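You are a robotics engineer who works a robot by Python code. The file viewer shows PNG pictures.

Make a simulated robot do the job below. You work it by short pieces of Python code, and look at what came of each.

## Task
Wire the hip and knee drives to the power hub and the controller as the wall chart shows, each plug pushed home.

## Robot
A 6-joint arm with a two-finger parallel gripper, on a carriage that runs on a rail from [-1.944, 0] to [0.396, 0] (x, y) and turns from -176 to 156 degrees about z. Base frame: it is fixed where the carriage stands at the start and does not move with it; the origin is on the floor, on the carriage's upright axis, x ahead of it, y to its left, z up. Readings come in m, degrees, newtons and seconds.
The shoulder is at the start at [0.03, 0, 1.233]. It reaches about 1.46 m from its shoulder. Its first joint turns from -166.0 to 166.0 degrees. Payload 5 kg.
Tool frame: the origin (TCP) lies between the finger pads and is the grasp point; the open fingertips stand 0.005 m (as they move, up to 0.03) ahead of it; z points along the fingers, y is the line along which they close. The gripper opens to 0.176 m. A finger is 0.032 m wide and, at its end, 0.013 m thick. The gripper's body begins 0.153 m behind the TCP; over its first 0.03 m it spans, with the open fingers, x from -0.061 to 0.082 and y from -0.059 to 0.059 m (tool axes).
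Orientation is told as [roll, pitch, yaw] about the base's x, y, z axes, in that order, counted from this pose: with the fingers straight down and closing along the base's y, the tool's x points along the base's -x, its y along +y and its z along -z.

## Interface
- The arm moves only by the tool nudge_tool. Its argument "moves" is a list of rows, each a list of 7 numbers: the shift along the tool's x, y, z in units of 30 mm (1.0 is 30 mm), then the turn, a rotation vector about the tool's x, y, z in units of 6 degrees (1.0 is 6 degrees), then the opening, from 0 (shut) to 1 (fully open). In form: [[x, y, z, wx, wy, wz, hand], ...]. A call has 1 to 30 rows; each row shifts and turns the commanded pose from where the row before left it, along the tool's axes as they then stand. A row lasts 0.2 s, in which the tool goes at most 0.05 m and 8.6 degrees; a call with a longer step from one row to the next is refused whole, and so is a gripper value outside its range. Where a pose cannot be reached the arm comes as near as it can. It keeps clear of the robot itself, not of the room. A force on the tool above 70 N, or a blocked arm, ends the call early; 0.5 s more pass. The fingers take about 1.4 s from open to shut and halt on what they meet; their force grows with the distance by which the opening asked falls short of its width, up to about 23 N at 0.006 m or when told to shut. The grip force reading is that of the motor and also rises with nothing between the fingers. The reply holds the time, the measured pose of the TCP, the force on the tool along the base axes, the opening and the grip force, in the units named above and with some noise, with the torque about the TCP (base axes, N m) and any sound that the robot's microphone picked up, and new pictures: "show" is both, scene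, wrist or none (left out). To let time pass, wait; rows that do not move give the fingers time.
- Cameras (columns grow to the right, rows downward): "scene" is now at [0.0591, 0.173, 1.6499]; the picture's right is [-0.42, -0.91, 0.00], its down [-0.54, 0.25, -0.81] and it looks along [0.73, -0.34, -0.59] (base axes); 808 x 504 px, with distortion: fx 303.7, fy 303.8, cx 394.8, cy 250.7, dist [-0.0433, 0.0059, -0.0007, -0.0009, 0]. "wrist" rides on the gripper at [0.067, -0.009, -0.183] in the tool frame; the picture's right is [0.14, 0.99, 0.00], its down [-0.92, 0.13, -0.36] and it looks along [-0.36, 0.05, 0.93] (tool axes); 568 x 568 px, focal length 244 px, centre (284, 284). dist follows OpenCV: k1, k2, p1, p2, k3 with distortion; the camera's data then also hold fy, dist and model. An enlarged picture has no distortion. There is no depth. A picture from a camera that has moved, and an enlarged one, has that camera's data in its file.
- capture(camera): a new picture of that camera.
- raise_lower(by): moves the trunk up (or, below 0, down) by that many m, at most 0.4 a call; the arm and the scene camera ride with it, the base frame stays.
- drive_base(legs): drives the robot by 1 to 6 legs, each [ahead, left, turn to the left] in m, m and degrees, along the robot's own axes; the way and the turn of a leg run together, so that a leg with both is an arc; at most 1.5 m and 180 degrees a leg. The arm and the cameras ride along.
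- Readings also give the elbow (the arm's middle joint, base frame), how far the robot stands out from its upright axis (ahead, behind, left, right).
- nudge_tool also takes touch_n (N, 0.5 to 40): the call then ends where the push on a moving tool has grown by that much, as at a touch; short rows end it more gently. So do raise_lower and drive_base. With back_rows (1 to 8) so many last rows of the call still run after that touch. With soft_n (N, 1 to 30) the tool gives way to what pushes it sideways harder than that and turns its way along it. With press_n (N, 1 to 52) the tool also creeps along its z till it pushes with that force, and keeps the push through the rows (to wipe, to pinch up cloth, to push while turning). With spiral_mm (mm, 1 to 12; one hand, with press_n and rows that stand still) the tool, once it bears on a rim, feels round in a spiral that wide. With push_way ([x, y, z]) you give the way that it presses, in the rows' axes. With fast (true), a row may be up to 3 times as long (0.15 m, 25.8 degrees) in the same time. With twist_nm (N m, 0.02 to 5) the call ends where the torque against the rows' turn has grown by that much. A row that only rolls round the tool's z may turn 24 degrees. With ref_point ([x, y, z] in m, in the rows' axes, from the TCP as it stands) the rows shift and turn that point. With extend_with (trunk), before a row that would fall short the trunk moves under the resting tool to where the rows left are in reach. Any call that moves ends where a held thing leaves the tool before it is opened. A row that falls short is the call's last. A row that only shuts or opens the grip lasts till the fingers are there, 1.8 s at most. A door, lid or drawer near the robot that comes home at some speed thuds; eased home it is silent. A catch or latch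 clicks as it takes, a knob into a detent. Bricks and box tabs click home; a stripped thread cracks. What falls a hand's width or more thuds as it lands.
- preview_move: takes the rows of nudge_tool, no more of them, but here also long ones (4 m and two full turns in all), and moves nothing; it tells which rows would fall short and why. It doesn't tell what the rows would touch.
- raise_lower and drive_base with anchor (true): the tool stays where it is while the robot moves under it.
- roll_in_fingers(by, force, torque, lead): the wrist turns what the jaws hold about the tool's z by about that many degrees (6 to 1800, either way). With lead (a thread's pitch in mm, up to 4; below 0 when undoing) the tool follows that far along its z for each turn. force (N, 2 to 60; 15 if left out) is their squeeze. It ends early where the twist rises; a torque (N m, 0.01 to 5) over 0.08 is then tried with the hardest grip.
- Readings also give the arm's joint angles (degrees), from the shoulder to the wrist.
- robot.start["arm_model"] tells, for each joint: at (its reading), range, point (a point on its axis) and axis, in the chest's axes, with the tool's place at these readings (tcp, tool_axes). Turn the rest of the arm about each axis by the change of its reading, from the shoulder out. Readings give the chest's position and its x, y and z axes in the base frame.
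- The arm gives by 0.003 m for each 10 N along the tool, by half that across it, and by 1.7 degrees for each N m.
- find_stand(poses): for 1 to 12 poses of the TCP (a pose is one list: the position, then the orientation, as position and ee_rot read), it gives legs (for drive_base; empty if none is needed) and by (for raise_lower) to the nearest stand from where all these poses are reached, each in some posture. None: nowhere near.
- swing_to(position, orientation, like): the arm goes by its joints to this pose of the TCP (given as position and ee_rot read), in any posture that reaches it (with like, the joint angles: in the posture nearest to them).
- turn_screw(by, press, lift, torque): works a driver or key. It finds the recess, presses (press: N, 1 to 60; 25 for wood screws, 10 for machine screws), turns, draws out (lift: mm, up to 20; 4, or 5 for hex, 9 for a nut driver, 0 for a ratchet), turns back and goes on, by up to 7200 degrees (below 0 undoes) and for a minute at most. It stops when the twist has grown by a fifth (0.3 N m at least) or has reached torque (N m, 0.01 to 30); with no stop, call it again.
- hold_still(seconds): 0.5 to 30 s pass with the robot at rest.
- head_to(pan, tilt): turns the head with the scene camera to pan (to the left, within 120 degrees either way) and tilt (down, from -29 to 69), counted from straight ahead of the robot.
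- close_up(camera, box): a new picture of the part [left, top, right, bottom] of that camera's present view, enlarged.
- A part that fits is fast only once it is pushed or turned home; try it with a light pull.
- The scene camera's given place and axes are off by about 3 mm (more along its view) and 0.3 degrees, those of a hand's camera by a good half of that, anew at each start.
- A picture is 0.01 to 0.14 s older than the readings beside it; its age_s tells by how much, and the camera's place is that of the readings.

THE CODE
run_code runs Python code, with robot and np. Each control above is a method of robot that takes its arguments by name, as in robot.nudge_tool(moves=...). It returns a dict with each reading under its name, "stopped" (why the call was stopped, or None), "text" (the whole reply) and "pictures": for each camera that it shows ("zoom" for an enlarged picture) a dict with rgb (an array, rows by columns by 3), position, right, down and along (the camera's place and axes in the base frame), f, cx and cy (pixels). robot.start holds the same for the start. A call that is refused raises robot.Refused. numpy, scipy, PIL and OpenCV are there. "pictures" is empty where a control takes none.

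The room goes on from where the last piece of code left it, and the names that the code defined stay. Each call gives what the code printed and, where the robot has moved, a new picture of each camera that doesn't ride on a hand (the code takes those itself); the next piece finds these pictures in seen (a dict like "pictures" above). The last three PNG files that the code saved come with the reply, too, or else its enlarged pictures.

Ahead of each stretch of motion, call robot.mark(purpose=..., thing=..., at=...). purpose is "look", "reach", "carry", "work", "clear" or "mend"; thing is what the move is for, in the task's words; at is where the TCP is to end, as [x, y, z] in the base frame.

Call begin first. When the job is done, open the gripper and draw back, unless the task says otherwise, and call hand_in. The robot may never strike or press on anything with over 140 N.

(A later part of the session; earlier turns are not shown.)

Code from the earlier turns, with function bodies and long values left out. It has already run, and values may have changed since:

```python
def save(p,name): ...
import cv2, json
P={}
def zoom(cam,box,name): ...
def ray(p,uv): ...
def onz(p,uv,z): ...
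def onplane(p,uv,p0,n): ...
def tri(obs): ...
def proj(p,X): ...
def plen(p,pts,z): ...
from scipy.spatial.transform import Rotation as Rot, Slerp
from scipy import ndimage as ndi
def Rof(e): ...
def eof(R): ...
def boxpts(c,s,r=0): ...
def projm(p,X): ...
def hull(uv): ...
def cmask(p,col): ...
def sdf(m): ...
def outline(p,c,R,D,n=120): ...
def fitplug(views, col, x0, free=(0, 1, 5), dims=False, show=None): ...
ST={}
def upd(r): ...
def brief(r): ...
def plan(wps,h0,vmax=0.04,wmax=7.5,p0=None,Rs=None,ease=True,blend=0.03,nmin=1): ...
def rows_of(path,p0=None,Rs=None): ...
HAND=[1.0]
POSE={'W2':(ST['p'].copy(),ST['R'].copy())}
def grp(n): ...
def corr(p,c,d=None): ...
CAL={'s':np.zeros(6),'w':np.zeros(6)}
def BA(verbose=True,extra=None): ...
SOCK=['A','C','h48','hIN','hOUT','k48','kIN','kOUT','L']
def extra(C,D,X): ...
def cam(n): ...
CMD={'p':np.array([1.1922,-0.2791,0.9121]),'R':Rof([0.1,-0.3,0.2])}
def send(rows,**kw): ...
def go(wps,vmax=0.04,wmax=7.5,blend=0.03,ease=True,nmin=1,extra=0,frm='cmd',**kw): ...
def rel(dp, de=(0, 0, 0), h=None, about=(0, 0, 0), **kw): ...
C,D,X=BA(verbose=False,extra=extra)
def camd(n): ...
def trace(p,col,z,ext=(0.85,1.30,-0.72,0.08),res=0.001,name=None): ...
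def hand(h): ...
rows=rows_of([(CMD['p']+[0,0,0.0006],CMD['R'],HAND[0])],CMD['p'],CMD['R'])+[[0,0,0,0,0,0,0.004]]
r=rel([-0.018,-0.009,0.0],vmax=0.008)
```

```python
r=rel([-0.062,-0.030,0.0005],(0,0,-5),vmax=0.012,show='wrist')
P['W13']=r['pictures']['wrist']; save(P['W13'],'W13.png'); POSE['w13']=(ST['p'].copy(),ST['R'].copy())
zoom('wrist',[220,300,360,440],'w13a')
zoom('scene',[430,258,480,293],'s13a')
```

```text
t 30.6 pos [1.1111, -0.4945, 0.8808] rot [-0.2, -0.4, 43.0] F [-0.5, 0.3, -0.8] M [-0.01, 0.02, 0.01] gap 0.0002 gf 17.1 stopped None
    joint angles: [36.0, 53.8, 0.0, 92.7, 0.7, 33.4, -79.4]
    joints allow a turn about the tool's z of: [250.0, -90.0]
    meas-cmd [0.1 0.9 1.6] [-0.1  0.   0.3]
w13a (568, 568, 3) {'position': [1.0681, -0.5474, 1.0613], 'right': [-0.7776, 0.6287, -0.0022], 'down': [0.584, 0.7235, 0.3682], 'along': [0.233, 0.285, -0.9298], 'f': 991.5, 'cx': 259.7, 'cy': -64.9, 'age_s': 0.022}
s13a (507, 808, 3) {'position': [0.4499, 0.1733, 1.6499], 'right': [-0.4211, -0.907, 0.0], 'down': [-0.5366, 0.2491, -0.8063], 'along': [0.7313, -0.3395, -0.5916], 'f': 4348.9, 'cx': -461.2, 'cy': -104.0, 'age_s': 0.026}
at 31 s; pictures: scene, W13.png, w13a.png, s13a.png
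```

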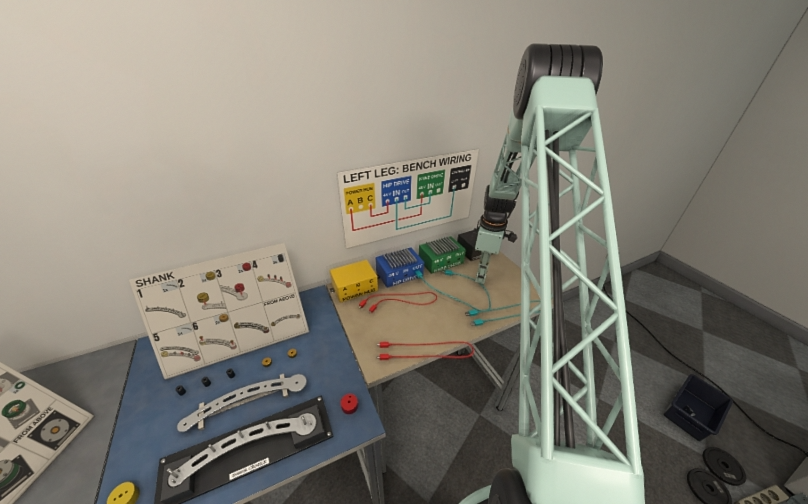

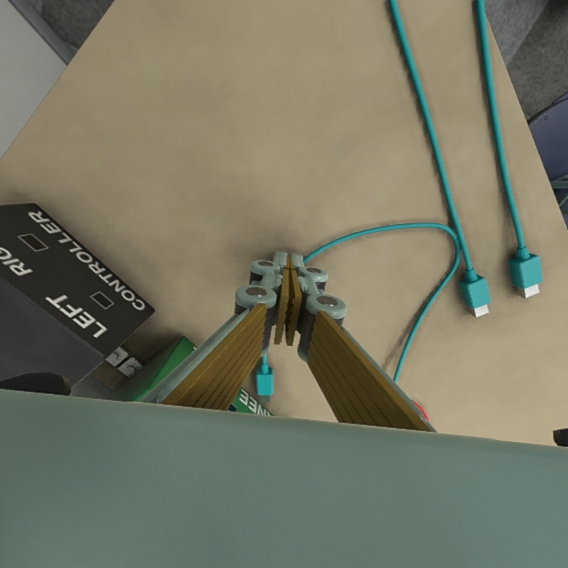

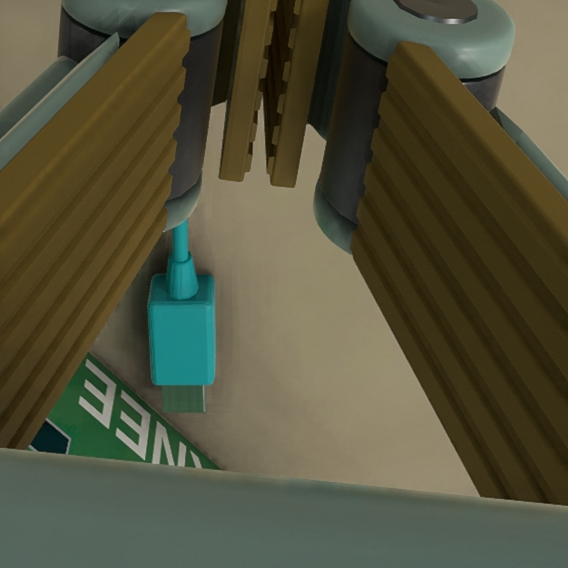

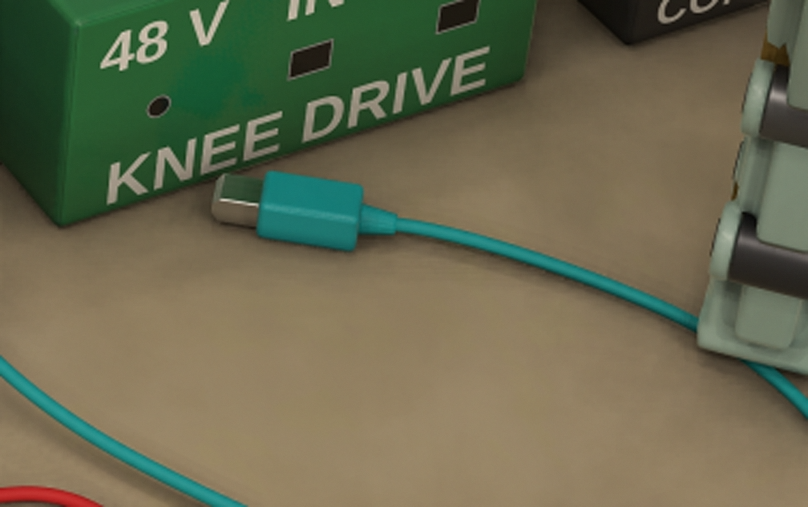

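```python
ZP=0.8568
c=onz(cam('s13a'),(310,210),ZP); print(c)
x,_,e=fitplug([cam('w13a'),cam('s13a')],'teal',[*c,0,0,52],free=(0,1,2,3,5),show='f1'); print(x,e)
def clear(x,gap,back=0.0065):
    y=np.radians(x[5]); g=x[:2]-back*np.array([np.cos(y),np.sin(y)])
    return g,1.2367-(g[0]+(gap/2+0.029)*abs(np.sin(y))+0.0168*abs(np.cos(y)))
print(clear(x,0.028))
```

```text
[ 1.2082 -0.4099  0.8568]
[ 1.2082 -0.41    0.8565 -0.8128  0.     50.5644] 0.115
(array([ 1.204, -0.415]), np.float64(-0.01120335792087368))
at 31 s; pictures: f1.png
```

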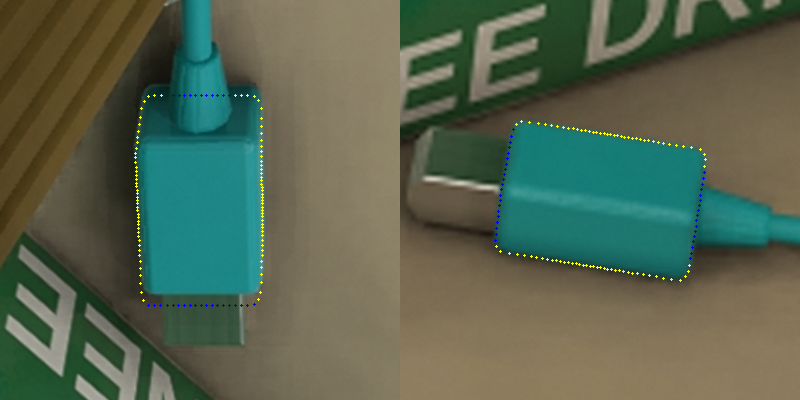

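```python
r=rel([-0.022,-0.025,0.0],vmax=0.012)
POSE['w14']=(ST['p'].copy(),ST['R'].copy())
zoom('wrist',[220,300,360,440],'w14a')
zoom('scene',[435,260,485,295],'s14a')
x,_,e=fitplug([cam('w14a'),cam('s14a')],'teal',[x[0]-.021,x[1]-.025,ZP,0,0,50],free=(0,1,2,5),show='f1'); print(x,e,clear(x,0.028))
```

```text
t 32.1 pos [1.0883, -0.5208, 0.8785] rot [-0.1, -0.4, 43.0] F [-0.4, 0.6, 0.8] M [-0.04, 0.0, -0.01] gap 0.0002 gf 16.9 stopped None
    joint angles: [38.3, 53.8, 0.0, 92.9, 0.7, 33.3, -81.8]
    joints allow a turn about the tool's z of: [250.0, -90.0]
    meas-cmd [-0.7 -0.4 -0.7] [ 0.  -0.   0.3]
w14a (568, 568, 3) {'position': [1.0455, -0.5738, 1.0625], 'right': [-0.7776, 0.6289, -0.0006], 'down': [0.5844, 0.723, 0.3685], 'along': [0.2321, 0.2862, -0.9297], 'f': 991.5, 'cx': 259.7, 'cy': -64.9, 'age_s': 0.052}
s14a (507, 808, 3) {'position': [0.45, 0.1735, 1.6499], 'right': [-0.4211, -0.907, 0.0001], 'down': [-0.5366, 0.2491, -0.8062], 'along': [0.7312, -0.3396, -0.5916], 'f': 4348.9, 'cx': -533.6, 'cy': -132.2, 'age_s': 0.023}
[ 1.2083 -0.4131  0.8568  0.      0.     49.4262] 0.06 (array([ 1.2041, -0.418 ]), np.float64(-0.010989849514982053))
at 32 s; pictures: scene, w14a.png, s14a.png, f1.png
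```

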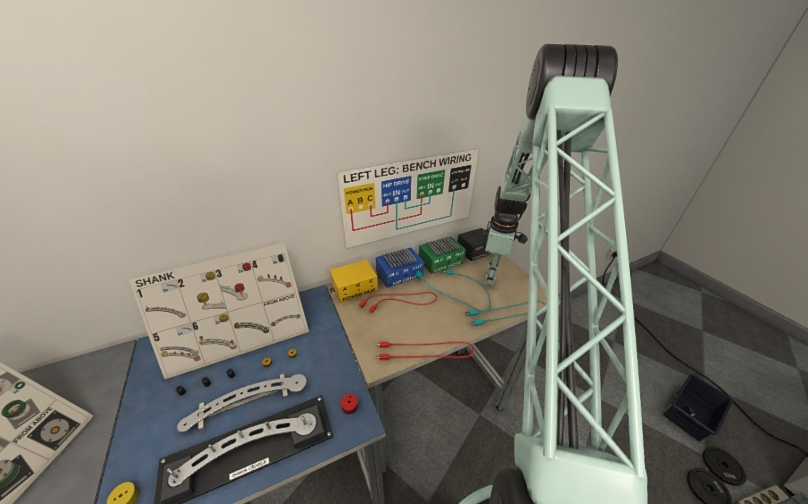

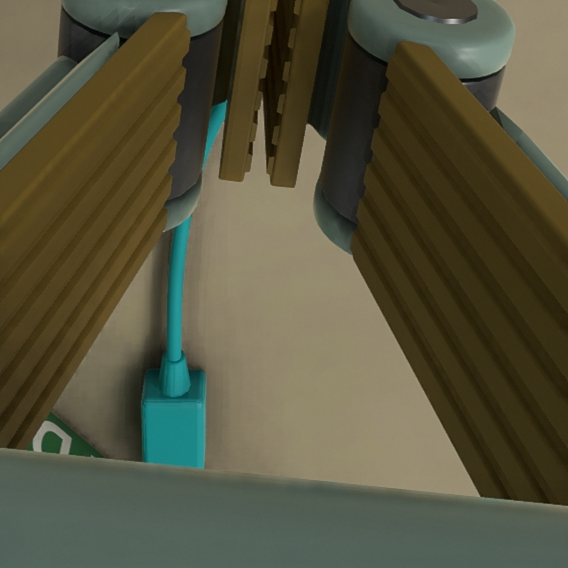

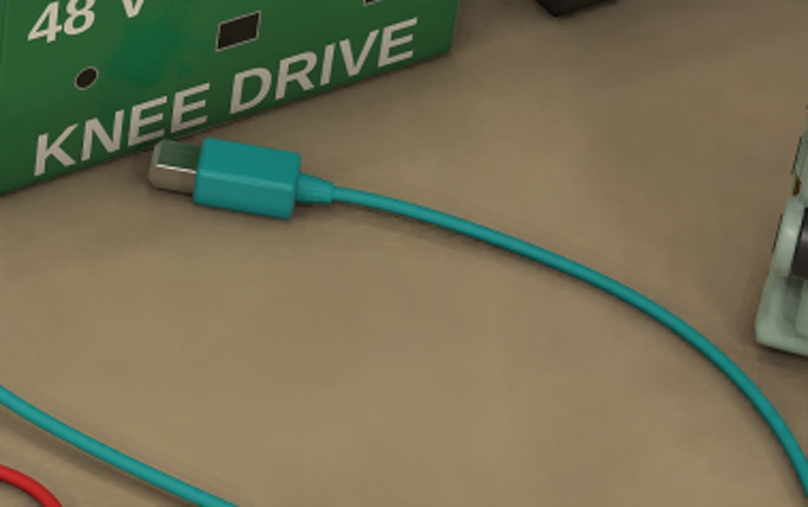

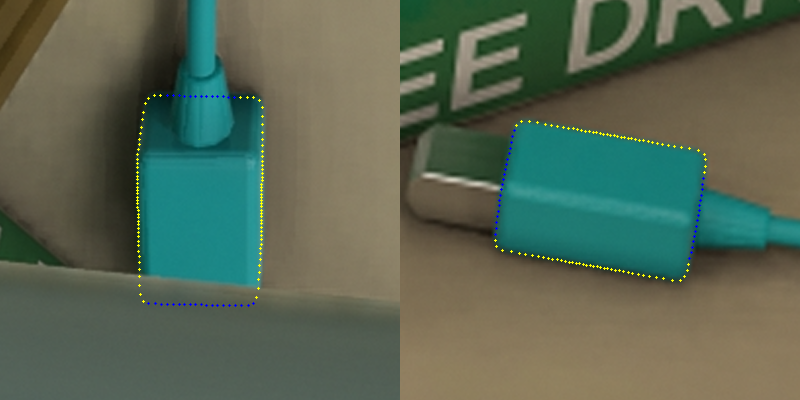

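```python
yaw=49.0; d=np.array([np.cos(np.radians(yaw)),np.sin(np.radians(yaw))]); g=x[:2]-0.0335*d; print(g)
robot.mark(purpose='mend',thing='teal lead, strain relief of its free plug',at=[*g,0.8805])
r=go([([1.098,-0.515,0.897],[0,0,44],0.05),([*(g-0.012*d),0.899],[0,0,yaw],0.11),([*g,0.889],[0,0,yaw],0.11)],vmax=0.02,blend=0.008)
POSE['w15']=(ST['p'].copy(),ST['R'].copy())
zoom('wrist',[224,214,364,354],'w15a')
x2,_,e=fitplug([cam('w15a')],'teal',x,free=(0,1,5),show='f1'); print(x2,e,ST['R'].T@(x2[:3]-ST['p']))
```

```text
[ 1.1864 -0.4384]
t 34.5 pos [1.185, -0.4379, 0.8881] rot [0.1, 0.1, 49.0] F [0.5, 1.1, -1.0] M [-0.04, -0.04, 0.03] gap 0.0187 gf 0.1 stopped None
    joint angles: [30.1, 55.2, 0.0, 87.2, 0.1, 37.8, -79.0]
    joints allow a turn about the tool's z of: [250.0, -90.0]
    meas-cmd [-1.4  0.5 -0.9] [ 0.1  0.1 -0. ]
w15a (568, 568, 3) {'position': [1.1495, -0.4939, 1.0711], 'right': [-0.8376, 0.5462, 0.0027], 'down': [0.5097, 0.7798, 0.3635], 'along': [0.1965, 0.3059, -0.9316], 'f': 991.5, 'cx': 243.4, 'cy': 284.0, 'age_s': 0.047}
[ 1.2087 -0.4126  0.8568  0.      0.     49.8246] 0.094 [-0.0347 -0.0013  0.0313]
at 34 s; pictures: scene, w15a.png, f1.png
```

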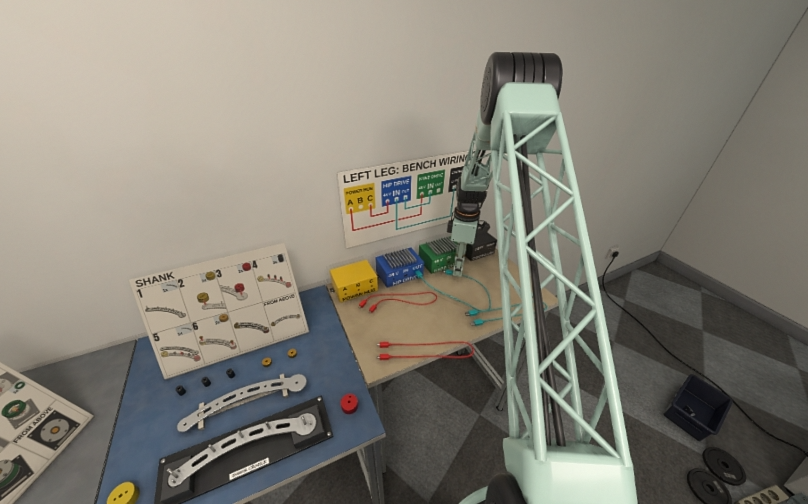

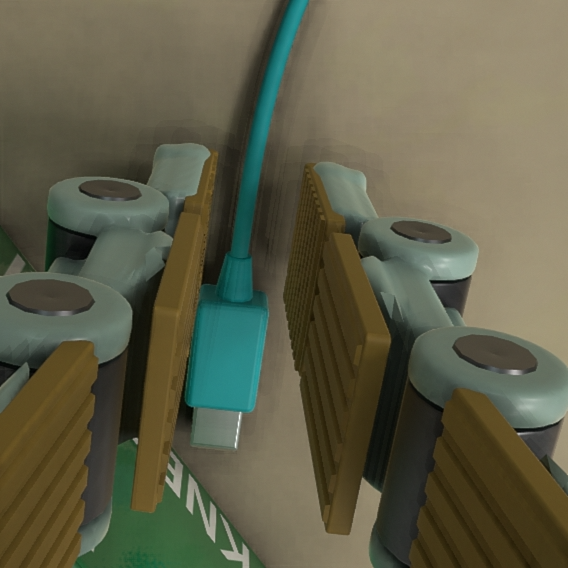

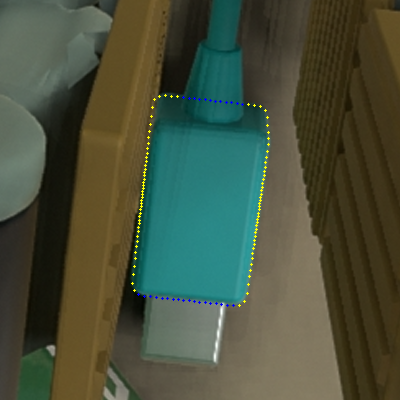

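```python
r=rel([0.002,0.001,-0.0078],vmax=0.004)
r=hand(0.004)
robot.mark(purpose='work',thing='teal lead, draw its free plug clear of the knee drive',at=[1.164,-0.444,0.881])
r=rel([-0.023,-0.007,0.0005],(0,0,-12),vmax=0.008,wmax=4)
POSE['w16']=(ST['p'].copy(),ST['R'].copy())
zoom('wrist',[224,214,364,354],'w16a')
zoom('scene',[430,255,480,295],'s16a')
```

```text
t 35.9 pos [1.1871, -0.4375, 0.8818] rot [0.0, 0.0, 49.0] F [0.5, -0.4, 0.3] M [0.03, -0.01, 0.04] gap 0.0187 gf 0.0 stopped None
    joint angles: [30.0, 55.8, 0.0, 86.8, 0.3, 37.5, -79.0]
    joints allow a turn about the tool's z of: [250.0, -90.0]
    meas-cmd [-1.3 -0.1  0.6] [ 0.  0. -0.]
t 36.6 pos [1.1871, -0.4375, 0.8818] rot [0.0, 0.0, 49.0] F [-0.6, 0.8, 0.3] M [0.02, 0.02, 0.03] gap 0.0085 gf 22.4 stopped None
    mean force: [0.09, 0.09, 0.11]
    joint angles: [30.0, 55.8, 0.0, 86.8, 0.3, 37.5, -79.0]
    joints allow a turn about the tool's z of: [250.0, -90.0]
    meas-cmd [-1.3 -0.1  0.6] [ 0.  0. -0.]
t 38.3 pos [1.1656, -0.4451, 0.8825] rot [0.0, 0.2, 37.4] F [-0.3, -0.7, 0.8] M [0.01, 0.02, 0.0] gap 0.0085 gf 22.5 stopped None
    joint angles: [31.0, 54.8, 0.0, 89.6, -0.2, 35.7, -67.9]
    joints allow a turn about the tool's z of: [240.0, -100.0]
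    meas-cmd [ 0.2 -0.7  0.8] [0.  0.2 0.4]
w16a (568, 568, 3) {'position': [1.119, -0.4913, 1.0648], 'right': [-0.709, 0.7052, 0.0021], 'down': [0.658, 0.6605, 0.3617], 'along': [0.2537, 0.2578, -0.9323], 'f': 991.5, 'cx': 243.4, 'cy': 284.0, 'age_s': 0.039}
s16a (507, 808, 3) {'position': [0.4501, 0.1734, 1.6499], 'right': [-0.4212, -0.907, 0.0], 'down': [-0.5367, 0.2492, -0.8062], 'along': [0.7312, -0.3396, -0.5917], 'f': 3825.9, 'cx': -357.1, 'cy': -54.3, 'age_s': 0.043}
at 38 s; pictures: scene, w16a.png, s16a.png
```

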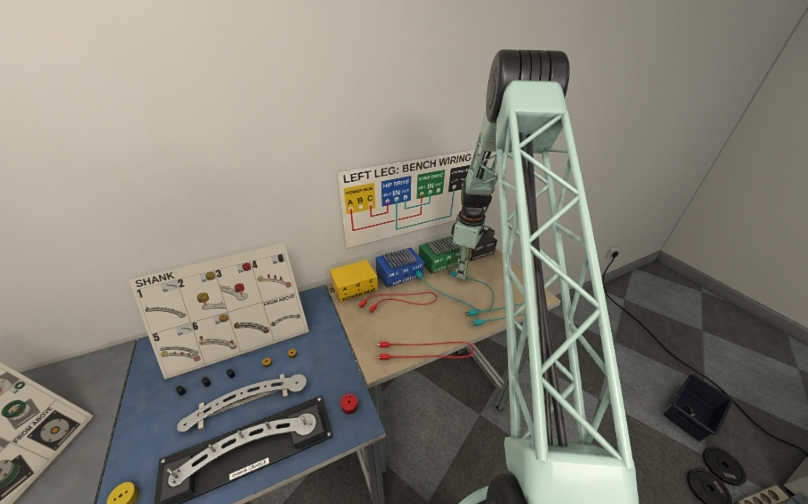

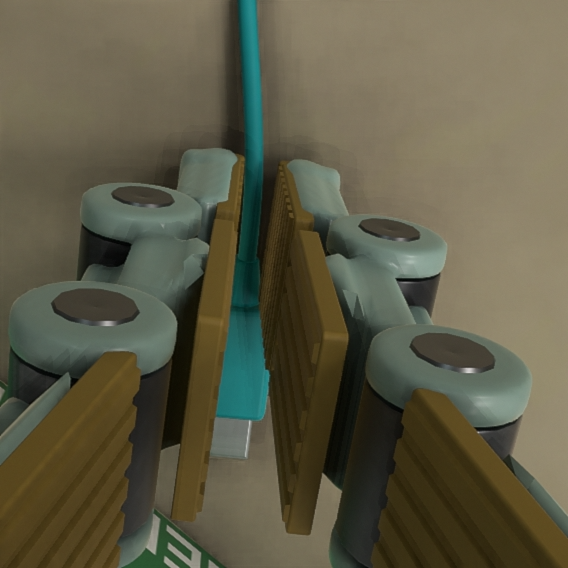

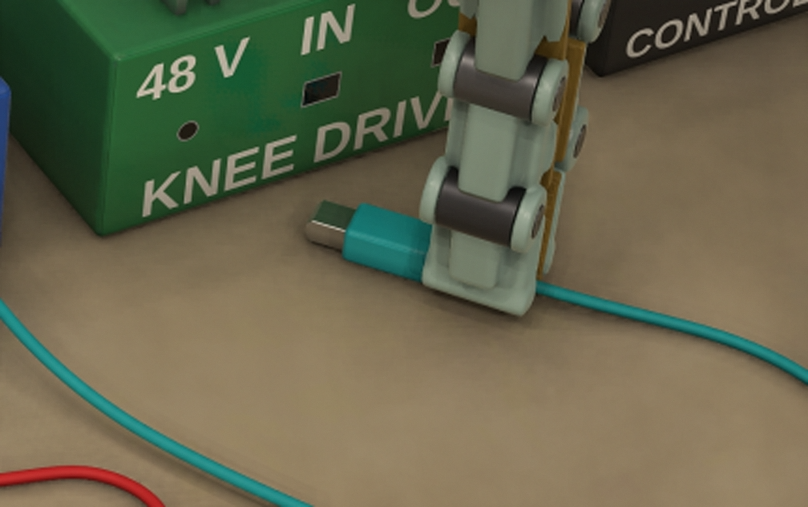

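```python
robot.mark(purpose='reach',thing='teal signal lead, second plug',at=[1.186,-0.429,0.8815])
r=hand(0.165)
POSE['w17']=(ST['p'].copy(),ST['R'].copy())
zoom('wrist',[224,234,344,354],'w17a')
zoom('scene',[430,255,480,295],'s17a')
c=ST['p']+ST['R']@np.array([-0.033,0,0.0255])
x,_,e=fitplug([cam('w17a')],'teal',[c[0],c[1],0.8555,0,0,37],free=(0,1,5),show='f1'); print(x,e,ST['R'].T@(x[:3]-ST['p']),clear(x,0.029))
```

```text
t 38.8 pos [1.1655, -0.445, 0.8825] rot [0.0, 0.2, 37.4] F [0.9, 0.6, 0.5] M [-0.01, -0.01, -0.03] gap 0.0291 gf 0.1 stopped None
    mean force: [-0.21, 0.21, -0.17]
    joint angles: [31.0, 54.7, 0.0, 89.6, -0.2, 35.7, -67.9]
    joints allow a turn about the tool's z of: [240.0, -100.0]
    meas-cmd [ 0.1 -0.6  0.8] [0.  0.2 0.4]
w17a (568, 568, 3) {'position': [1.1188, -0.4911, 1.0649], 'right': [-0.7091, 0.7051, 0.0015], 'down': [0.6578, 0.6607, 0.3616], 'along': [0.254, 0.2573, -0.9323], 'f': 1156.7, 'cx': 284.0, 'cy': 236.7, 'age_s': 0.054}
s17a (507, 808, 3) {'position': [0.45, 0.1734, 1.6499], 'right': [-0.4212, -0.907, 0.0], 'down': [-0.5366, 0.2492, -0.8062], 'along': [0.7312, -0.3396, -0.5916], 'f': 3825.9, 'cx': -357.1, 'cy': -54.3, 'age_s': 0.025}
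[ 1.193  -0.4238  0.8555  0.      0.     51.2021] 0.07 [-0.0349  0.0001  0.0269] (array([ 1.189 , -0.4289]), np.float64(0.0032997836131736236))
at 39 s; pictures: scene, w17a.png, s17a.png, f1.png
```

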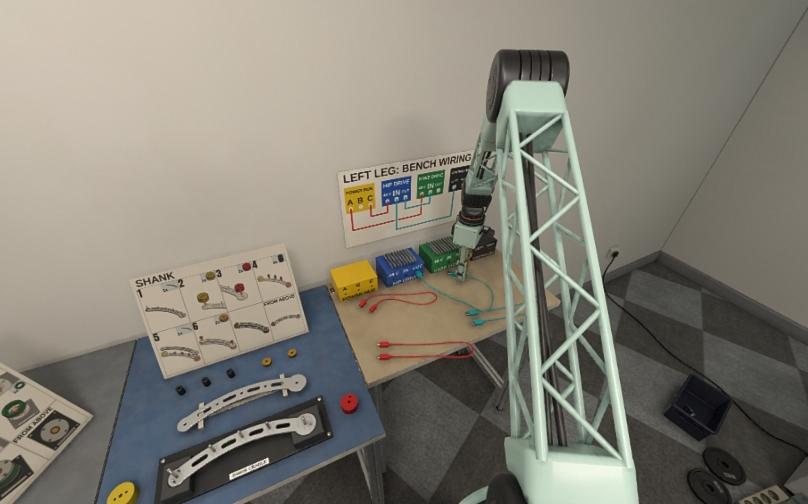

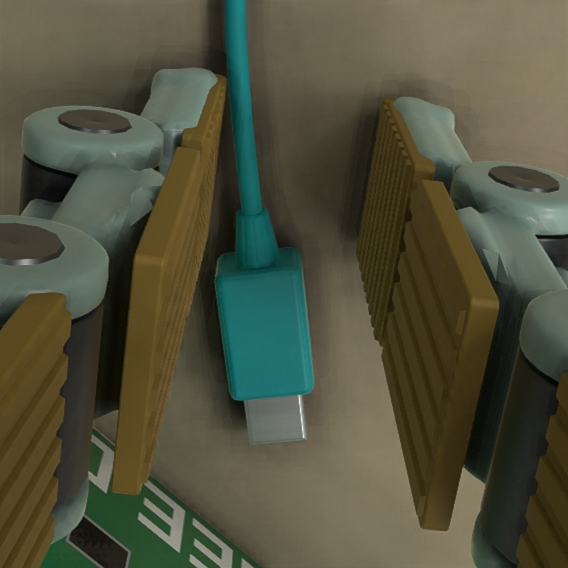

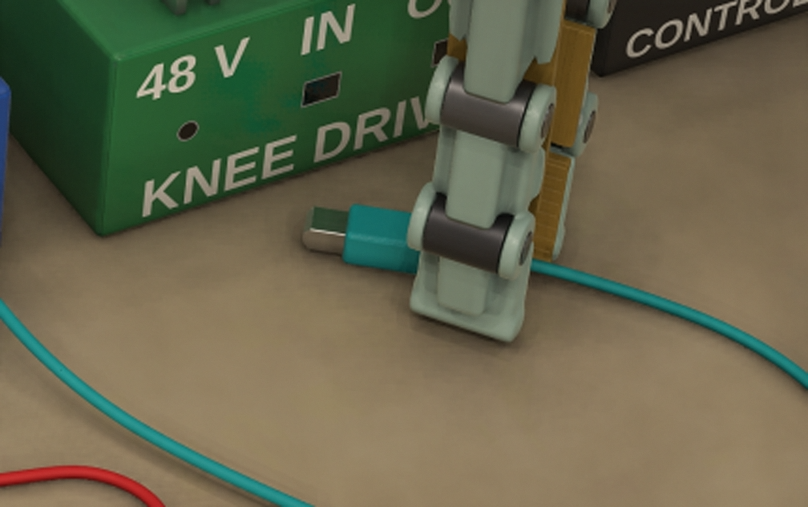

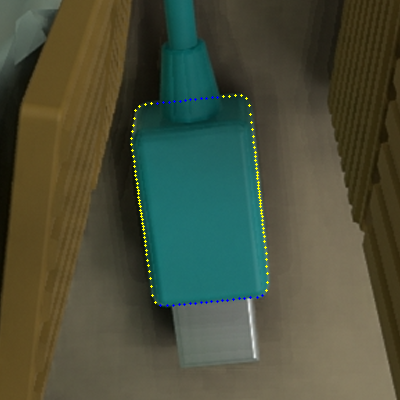

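```python
def dirv(y): return np.array([np.cos(np.radians(y)),np.sin(np.radians(y))])
g=x[:2]-0.0070*dirv(46); m=x[:2]-0.028*dirv(48)
r=go([([*m,0.8817],[0,0,44],None),([*g,0.8812],[0,0,46],None)],vmax=0.008,wmax=5,blend=0.003)
POSE['w18']=(ST['p'].copy(),ST['R'].copy())
zoom('wrist',[224,214,344,334],'w18a')
x2,_,e=fitplug([cam('w18a')],'teal',x,free=(0,1,5)); t=ST['R'].T@(x2[:3]-ST['p']); print(x2,e,t)
if abs(t[1])<0.003 and -0.0095<t[0]<-0.005:
    r=hand(0.0); POSE['w19']=(ST['p'].copy(),ST['R'].copy()); zoom('wrist',[232,245,332,345],'w19a')
```

```text
t 40.7 pos [1.1882, -0.4287, 0.882] rot [-0.2, 0.2, 46.1] F [0.1, 0.1, -0.1] M [-0.03, 0.0, -0.01] gap 0.0291 gf 0.1 stopped None
    joint angles: [29.3, 55.3, 0.0, 88.0, -0.4, 36.5, -74.9]
    joints allow a turn about the tool's z of: [240.0, -90.0]
    meas-cmd [0.  0.1 0.8] [-0.2  0.2  0.1]
w18a (568, 568, 3) {'position': [1.1483, -0.4815, 1.0641], 'right': [-0.8096, 0.587, -0.0047], 'down': [0.5464, 0.7565, 0.3594], 'along': [0.2145, 0.2884, -0.9331], 'f': 1156.7, 'cx': 284.0, 'cy': 331.3, 'age_s': 0.033}
[ 1.1966 -0.4237  0.8555  0.      0.     54.2058] 0.049 [-0.0095 -0.0025  0.0265]
at 41 s; pictures: scene, w18a.png
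```

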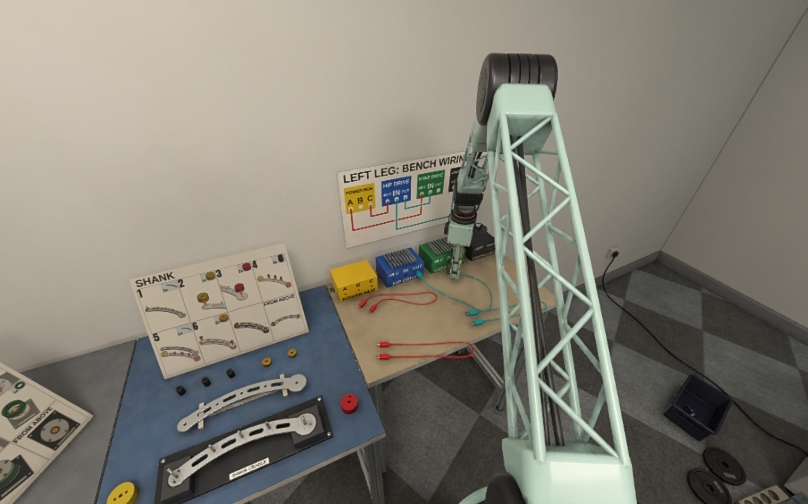

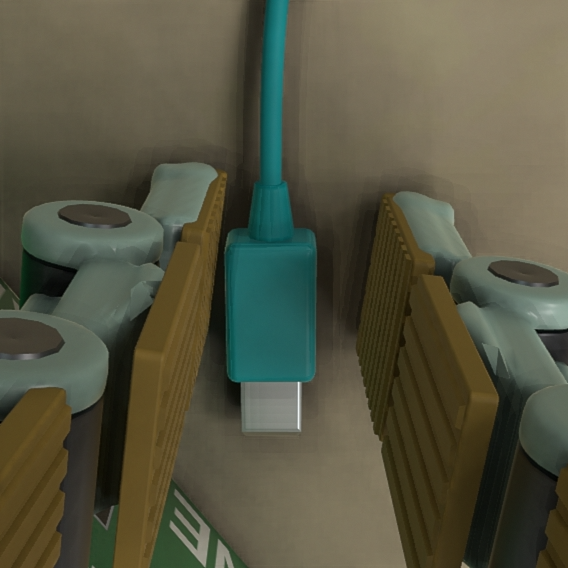

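```python
r=hand(0.0); POSE['w19']=(ST['p'].copy(),ST['R'].copy()); zoom('wrist',[232,245,332,345],'w19a')
assert 0.016<r['finger_gap']<0.0185
SK={k:X[k].copy() for k in SOCK}
robot.mark(purpose='carry',thing='teal signal lead, plug for knee drive IN',at=[1.195,-0.4248,0.9109])
r=go([([1.184,-0.427,0.900],[0,0,30],None),([1.186,-0.4248,0.9109],[0,0,2],None),([1.195,-0.4248,0.9109],[0,0,0],None)],vmax=0.008,wmax=6,blend=0.004)
POSE['w20']=(ST['p'].copy(),ST['R'].copy())
zoom('wrist',[232,245,332,345],'w20a')
zoom('scene',[430,248,480,288],'s20a')
```

```text
t 41.4 pos [1.1883, -0.4285, 0.8821] rot [-0.1, -0.2, 46.2] F [1.2, 0.1, -0.4] M [0.01, -0.02, -0.05] gap 0.017 gf 22.9 stopped None
    mean force: [0.05, 0.11, 0.19]
    joint angles: [29.5, 55.3, 0.0, 88.0, 0.4, 36.5, -75.8]
    joints allow a turn about the tool's z of: [240.0, -90.0]
    meas-cmd [0.1 0.3 0.9] [-0.1 -0.2  0.2]
w19a (568, 568, 3) {'position': [1.1478, -0.4829, 1.0648], 'right': [-0.8107, 0.5855, -0.0024], 'down': [0.5436, 0.7542, 0.3684], 'along': [0.2174, 0.2975, -0.9297], 'f': 1388.1, 'cx': 295.4, 'cy': 221.5, 'age_s': 0.048}
t 44.1 pos [1.1943, -0.4244, 0.9129] rot [0.1, -0.1, 0.6] F [0.3, -0.2, 0.0] M [-0.01, 0.05, -0.02] gap 0.017 gf 23.0 stopped None
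    joint angles: [29.0, 53.7, 0.0, 87.2, 0.2, 39.1, -29.5]
    joints allow a turn about the tool's z of: [200.0, -140.0]
    meas-cmd [-0.7  0.4  2. ] [ 0.1 -0.1  0.6]
w20a (568, 568, 3) {'position': [1.1289, -0.433, 1.093], 'right': [-0.147, 0.9891, 0.0015], 'down': [0.921, 0.1363, 0.3649], 'along': [0.3607, 0.0549, -0.9311], 'f': 1388.1, 'cx': 295.4, 'cy': 221.5, 'age_s': 0.026}
s20a (507, 808, 3) {'position': [0.4499, 0.1734, 1.6499], 'right': [-0.4212, -0.907, 0.0], 'down': [-0.5366, 0.2492, -0.8062], 'along': [0.7312, -0.3396, -0.5916], 'f': 3825.9, 'cx': -357.1, 'cy': 33.7, 'age_s': 0.03}
at 44 s; pictures: scene, w19a.png, w20a.png, s20a.png
```

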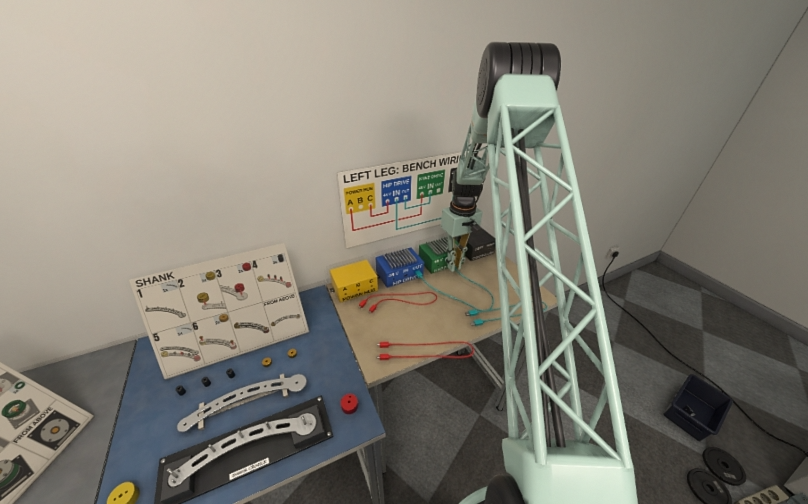

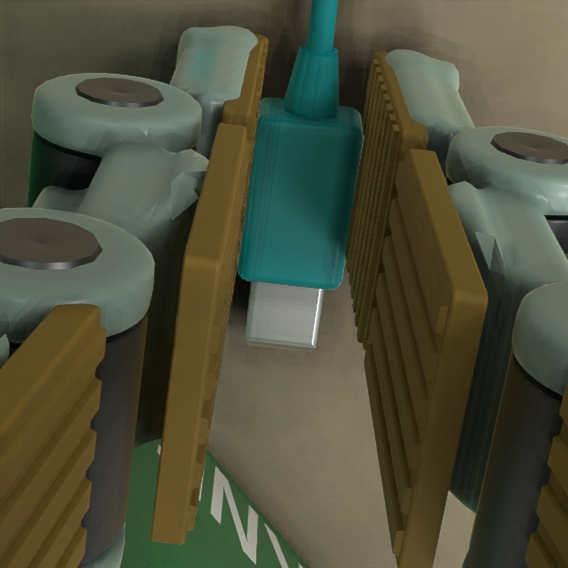

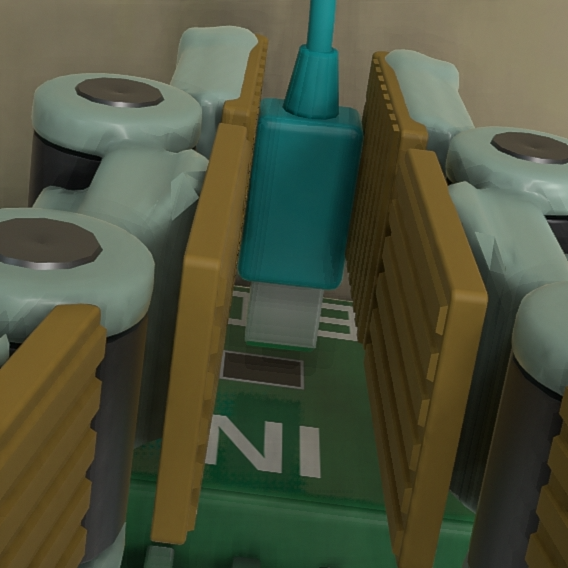

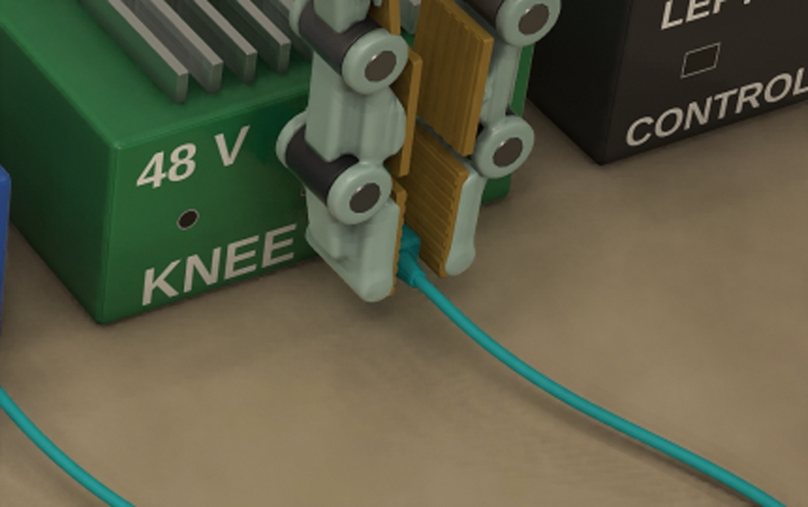

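```python
def disc(p,uv,rad=22):
    im=p['rgb'].astype(float).mean(2); u,v=map(int,uv); y0,x0=max(v-rad,0),max(u-rad,0)
    sub=cv2.GaussianBlur(im[y0:v+rad,x0:u+rad],(0,0),0.7); c=sub[v-y0,u-x0]; th=(c+np.percentile(sub,75))/2
    l,_=ndi.label(sub<th); m=l==l[v-y0,u-x0]; cy,cx=ndi.center_of_mass(m); return np.array([cx+x0+.5,cy+y0+.5])
KN={'5':[(327,245),(335,112),(484,196),(500,62)],'6':[(312,224),(315,92),(466,173),(482,39)],'7':[(286,192),(288,61),(440,144),(455,14)],'20':[(364,198),(379,67),(507,152),(532,18)]}
MC=np.mean([POSE[k][1].T@np.stack([P[n]['right'],P[n]['down'],P[n]['along']],1) for n,k in[('w2a','w2'),('w3a','w3'),('w5a','w5'),('w6a','w6'),('w7a','w7'),('w0','w0'),('w20a','w20'),('w18a','w18'),('w15a','w15'),('w13a','w13')]],0); MC=Rot.from_matrix(MC).as_matrix()
TC=np.mean([POSE[k][1].T@(P[n]['position']-POSE[k][0]) for n,k in[('w2a','w2'),('w3a','w3'),('w5a','w5'),('w6a','w6'),('w7a','w7'),('w0','w0'),('w20a','w20'),('w18a','w18'),('w15a','w15'),('w13a','w13')]],0); print(TC)
def campose(n):
    c=P[n]; M=Rot.from_matrix(np.stack([c['right'],c['down'],c['along']],1)).as_matrix(); R=M@MC.T; return c['position']-R@TC,R
K=np.array([[.0165,.0262,-.0175],[.0165,.0275,-.067],[.0165,-.0262,-.0175],[.0165,-.0275,-.067]])
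for k,us in KN.items():
    u=np.array([disc(P['s%sa'%k],q) for q in us]); c=cam('s%sa'%k)
    a=POSE['w'+k]; b=campose('w%sa'%k)
    print(k,'read',(u-projm(c,a[0]+K@a[1].T)).mean(0).round(1),'cam',(u-projm(c,b[0]+K@b[1].T)).mean(0).round(1),'cam-read',((b[0]-a[0])*1e3).round(1),b[0],eof(b[1]).round(2))
for n in ['w4a','w19a']: print(n,campose(n)[0],eof(campose(n)[1]))
```

```text
[ 0.066  -0.0091 -0.1824]
5 read [-1.9 -0.5] cam [-2.1  3.3] cam-read [ 0.9 -0.6  0.6] [ 1.1919 -0.2799  0.9129] [ 0.34 -0.3   0.28]
6 read [-5.4 -1.1] cam [-1.2  1.8] cam-read [0.2 1.3 1.4] [ 1.201  -0.2801  0.9127] [ 0.18  0.72 -0.67]
7 read [-2.3  0.1] cam [-3.4  3. ] cam-read [ 0.3 -0.4  0.8] [ 1.2161 -0.2803  0.9128] [-0.02  0.94 -0.56]
20 read [-4.1  5. ] cam [ 2.3 -0.3] cam-read [ 0.8  1.4 -2.1] [ 1.1951 -0.423   0.9108] [ 0.1  -0.11  0.53]
w4a [ 1.1672 -0.3627  0.8821] [ 0.0934  0.4575 86.9763]
w19a [ 1.1878 -0.4283  0.8828] [-0.0875 -0.3558 46.2457]
at 44 s; pictures: none, as the robot has not moved
```

```python
def hp(k):
    a=POSE['w%s'%k]; b=campose('w%sa'%k); return (a[0]+b[0])/2,Rot.from_matrix(np.array([a[1],b[1]])).mean().as_matrix()
def handcam(n):
    # wrist picture in the tool frame
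    q=dict(P[n]); q['position']=TC; q['right'],q['down'],q['along']=MC.T; return corr(q,CAL['w'])
def offs(k,sock_uv,nose_uv,zs=0.0265,zn=0.0225):
    c=handcam('w%sa'%k); s=onz(c,sock_uv,zs); n=onz(c,nose_uv,zn); p,R=hp(k); print('socket',s,'nose',n,'socket-nose (base)',(R@(s-n)*1e3).round(2),'hand',p,eof(R).round(2)); return R@(s-n)
offs(6,(281.3,337),(283,329)); offs(20,(262.5,370),(281,346))
NOSE=(-0.036,0,0.026)
r=rel([0.003,-0.0022,0.0],(0,0,-0.9),about=NOSE,vmax=0.002)
POSE['w21']=(ST['p'].copy(),ST['R'].copy())
zoom('wrist',[232,245,332,345],'w21a'); print(hp(21)[0])
```

```text
socket [-0.0357  0.001   0.0265] nose [-0.0323  0.0008  0.0225] socket-nose (base) [ 3.36  0.12 -4.04] hand [ 1.2009 -0.2807  0.912 ] [ 0.19  0.71 -0.64]
socket [-0.0422 -0.0013  0.0265] nose [-0.0354  0.0009  0.0225] socket-nose (base) [ 6.87 -2.18 -3.99] hand [ 1.1947 -0.4237  0.9118] [ 0.1  -0.1   0.57]
t 44.9 pos [1.1964, -0.4253, 0.9116] rot [0.1, -0.2, -0.5] F [0.2, -0.3, -1.3] M [0.02, -0.02, -0.01] gap 0.017 gf 22.9 stopped None
    joint angles: [29.0, 53.9, 0.0, 86.7, 0.2, 39.4, -28.5]
    joints allow a turn about the tool's z of: [200.0, -140.0]
    meas-cmd [-1.6  1.1  0.7] [ 0.1 -0.2  0.4]
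w21a (568, 568, 3) {'position': [1.1306, -0.4345, 1.0937], 'right': [-0.1291, 0.9917, 0.0021], 'down': [0.9242, 0.1196, 0.3629], 'along': [0.3596, 0.0489, -0.9318], 'f': 1388.1, 'cx': 295.4, 'cy': 221.5, 'age_s': 0.041}
[ 1.1965 -0.4254  0.9115]
at 45 s; pictures: scene, w21a.png
```

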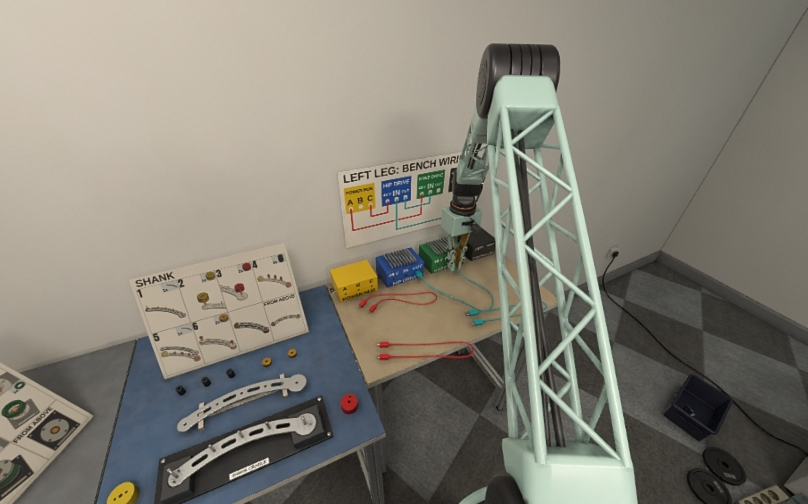

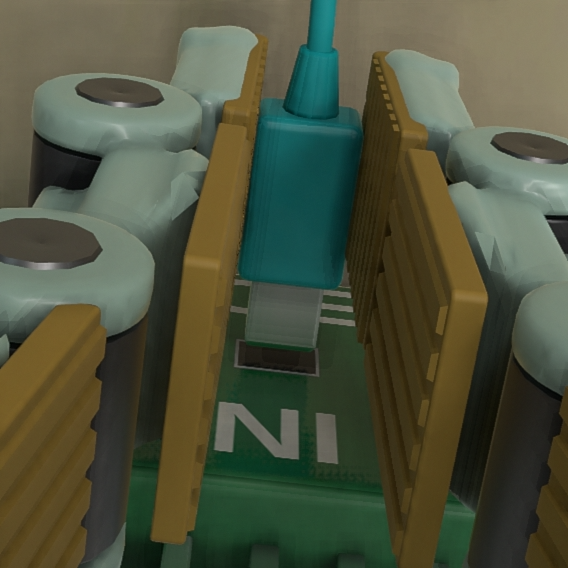

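```python
def push(dist,dy=0,dz=0,tn=14):
    return rel([dist,dy,dz],vmax=0.002,ease=False,touch_n=tn)
def tug(d=0.0017):
    x0=ST['p'][0]; r=rel([-d,0,0],vmax=0.0009,ease=False,extra=3); print('    moved back mm',round((x0-ST['p'][0])*1e3,2)); return r
robot.mark(purpose='work',thing='teal plug into knee drive IN',at=[1.213,-0.4255,0.9115])
r=push(0.021,-0.0004)
if 'snap' in r['text']: r=tug()
POSE['w22']=(ST['p'].copy(),ST['R'].copy())
zoom('wrist',[232,245,332,345],'w22a')
zoom('scene',[340,265,450,335],'s22a')
zoom('wrist',[380,180,568,368],'w22b')
```

```text
t 47.5 pos [1.2126, -0.4254, 0.911] rot [0.3, 0.4, -0.1] F [2.7, 0.3, 0.0] M [0.03, 0.08, 0.01] gap 0.017 gf 22.8 stopped stopped in row 10: the force on the tool changed by as much as was asked; the commanded pose now lies on the row's line, as far along as the tool got
    joint angles: [28.5, 54.8, 0.0, 84.1, 0.0, 41.4, -28.1]
    joints allow a turn about the tool's z of: [200.0, -140.0]
    heard: snap
    stopped in row 10: the force on the tool changed by as much as was asked; the commanded pose now lies on the row's line, as far along as the tool got
    meas-cmd [0. 0. 0.] [0. 0. 0.]
t 48.6 pos [1.2117, -0.4257, 0.9106] rot [0.2, -0.4, -0.6] F [7.9, 3.1, -3.7] M [0.09, -0.06, 0.09] gap 0.017 gf 22.3 stopped None
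    mean force: [7.03, 3.16, -3.59]
    joint angles: [28.6, 54.6, 0.0, 84.9, 0.5, 40.3, -28.3]
    joints allow a turn about the tool's z of: [200.0, -140.0]
    meas-cmd [ 0.8 -0.3 -0.4] [-0.1 -0.8 -0.5]
    moved back mm 0.9
w22a (568, 568, 3) {'position': [1.1426, -0.4334, 1.0932], 'right': [-0.1284, 0.9917, 0.0009], 'down': [0.9212, 0.1189, 0.3708], 'along': [0.3675, 0.0484, -0.9288], 'f': 1388.1, 'cx': 295.4, 'cy': 221.5, 'age_s': 0.033}
s22a (507, 808, 3) {'position': [0.4505, 0.1734, 1.6499], 'right': [-0.4211, -0.907, 0.0002], 'down': [-0.5369, 0.2491, -0.8061], 'along': [0.7311, -0.3395, -0.5918], 'f': 2185.5, 'cx': 402.0, 'cy': -103.3, 'age_s': 0.037}
w22b (568, 568, 3) {'position': [1.1426, -0.4334, 1.0932], 'right': [-0.1284, 0.9917, 0.0009], 'down': [0.9212, 0.1189, 0.3708], 'along': [0.3675, 0.0484, -0.9288], 'f': 738.3, 'cx': -290.0, 'cy': 314.2, 'age_s': 0.033}
at 49 s; pictures: scene, w22a.png, s22a.png, w22b.png
```

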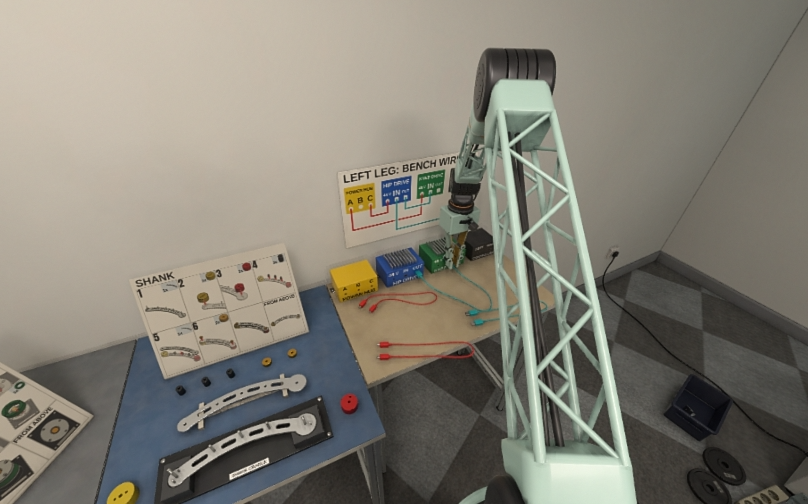

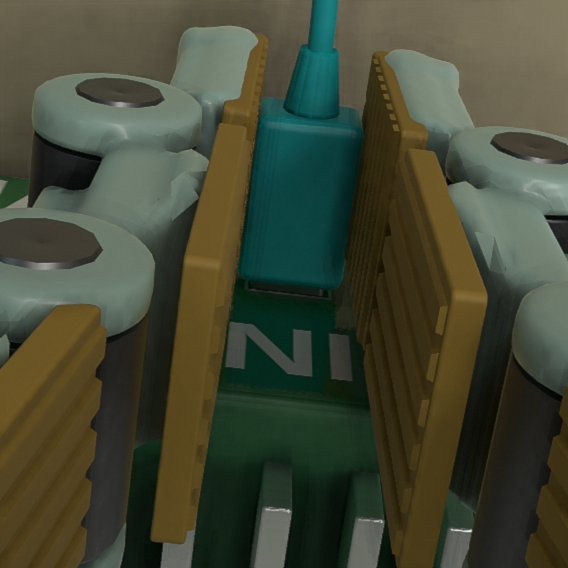

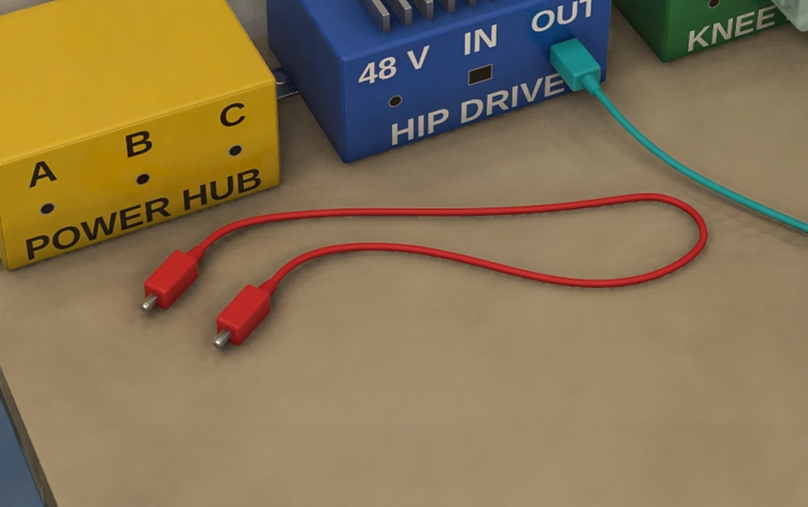

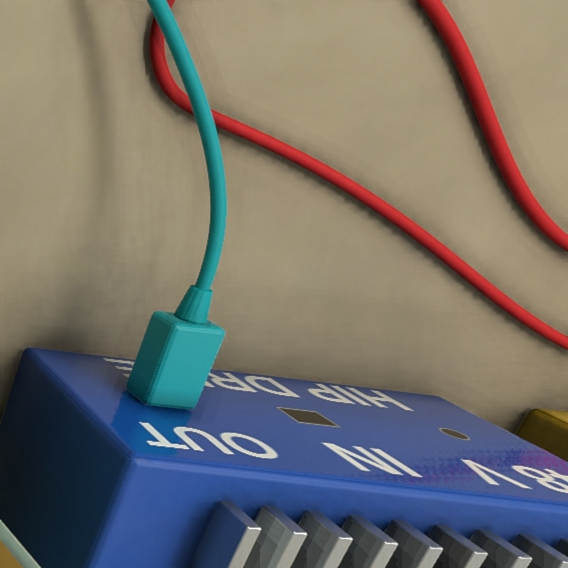

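```python
r=rel([0.0036,0,0.0003],vmax=0.0018,ease=False,extra=2)
zoom('wrist',[232,245,332,345],'w23a')
zoom('scene',[350,278,400,318],'s23a')
c=onz(cam('s23a'),(300,380),ZP)
```

```text
t 49.7 pos [1.2119, -0.4257, 0.9107] rot [0.2, 0.1, -0.5] F [-2.4, 4.0, -0.8] M [0.11, 0.07, 0.16] gap 0.017 gf 22.8 stopped None
    mean force: [-2.12, 4.46, 0.38]
    joint angles: [28.6, 54.8, 0.0, 84.4, 0.3, 40.9, -28.1]
    joints allow a turn about the tool's z of: [200.0, -140.0]
    meas-cmd [-2.6 -0.3 -0.6] [-0.1 -0.3 -0.4]
w23a (568, 568, 3) {'position': [1.1456, -0.4351, 1.0941], 'right': [-0.1291, 0.9916, 0.004], 'down': [0.924, 0.1189, 0.3635], 'along': [0.3599, 0.0506, -0.9316], 'f': 1388.1, 'cx': 295.4, 'cy': 221.5, 'age_s': 0.03}
s23a (507, 808, 3) {'position': [0.4498, 0.1736, 1.6499], 'right': [-0.4213, -0.9069, 0.0001], 'down': [-0.5365, 0.2491, -0.8063], 'along': [0.7312, -0.3397, -0.5915], 'f': 3825.9, 'cx': 654.4, 'cy': -344.2, 'age_s': 0.034}
at 50 s; pictures: scene, w23a.png, s23a.png
```

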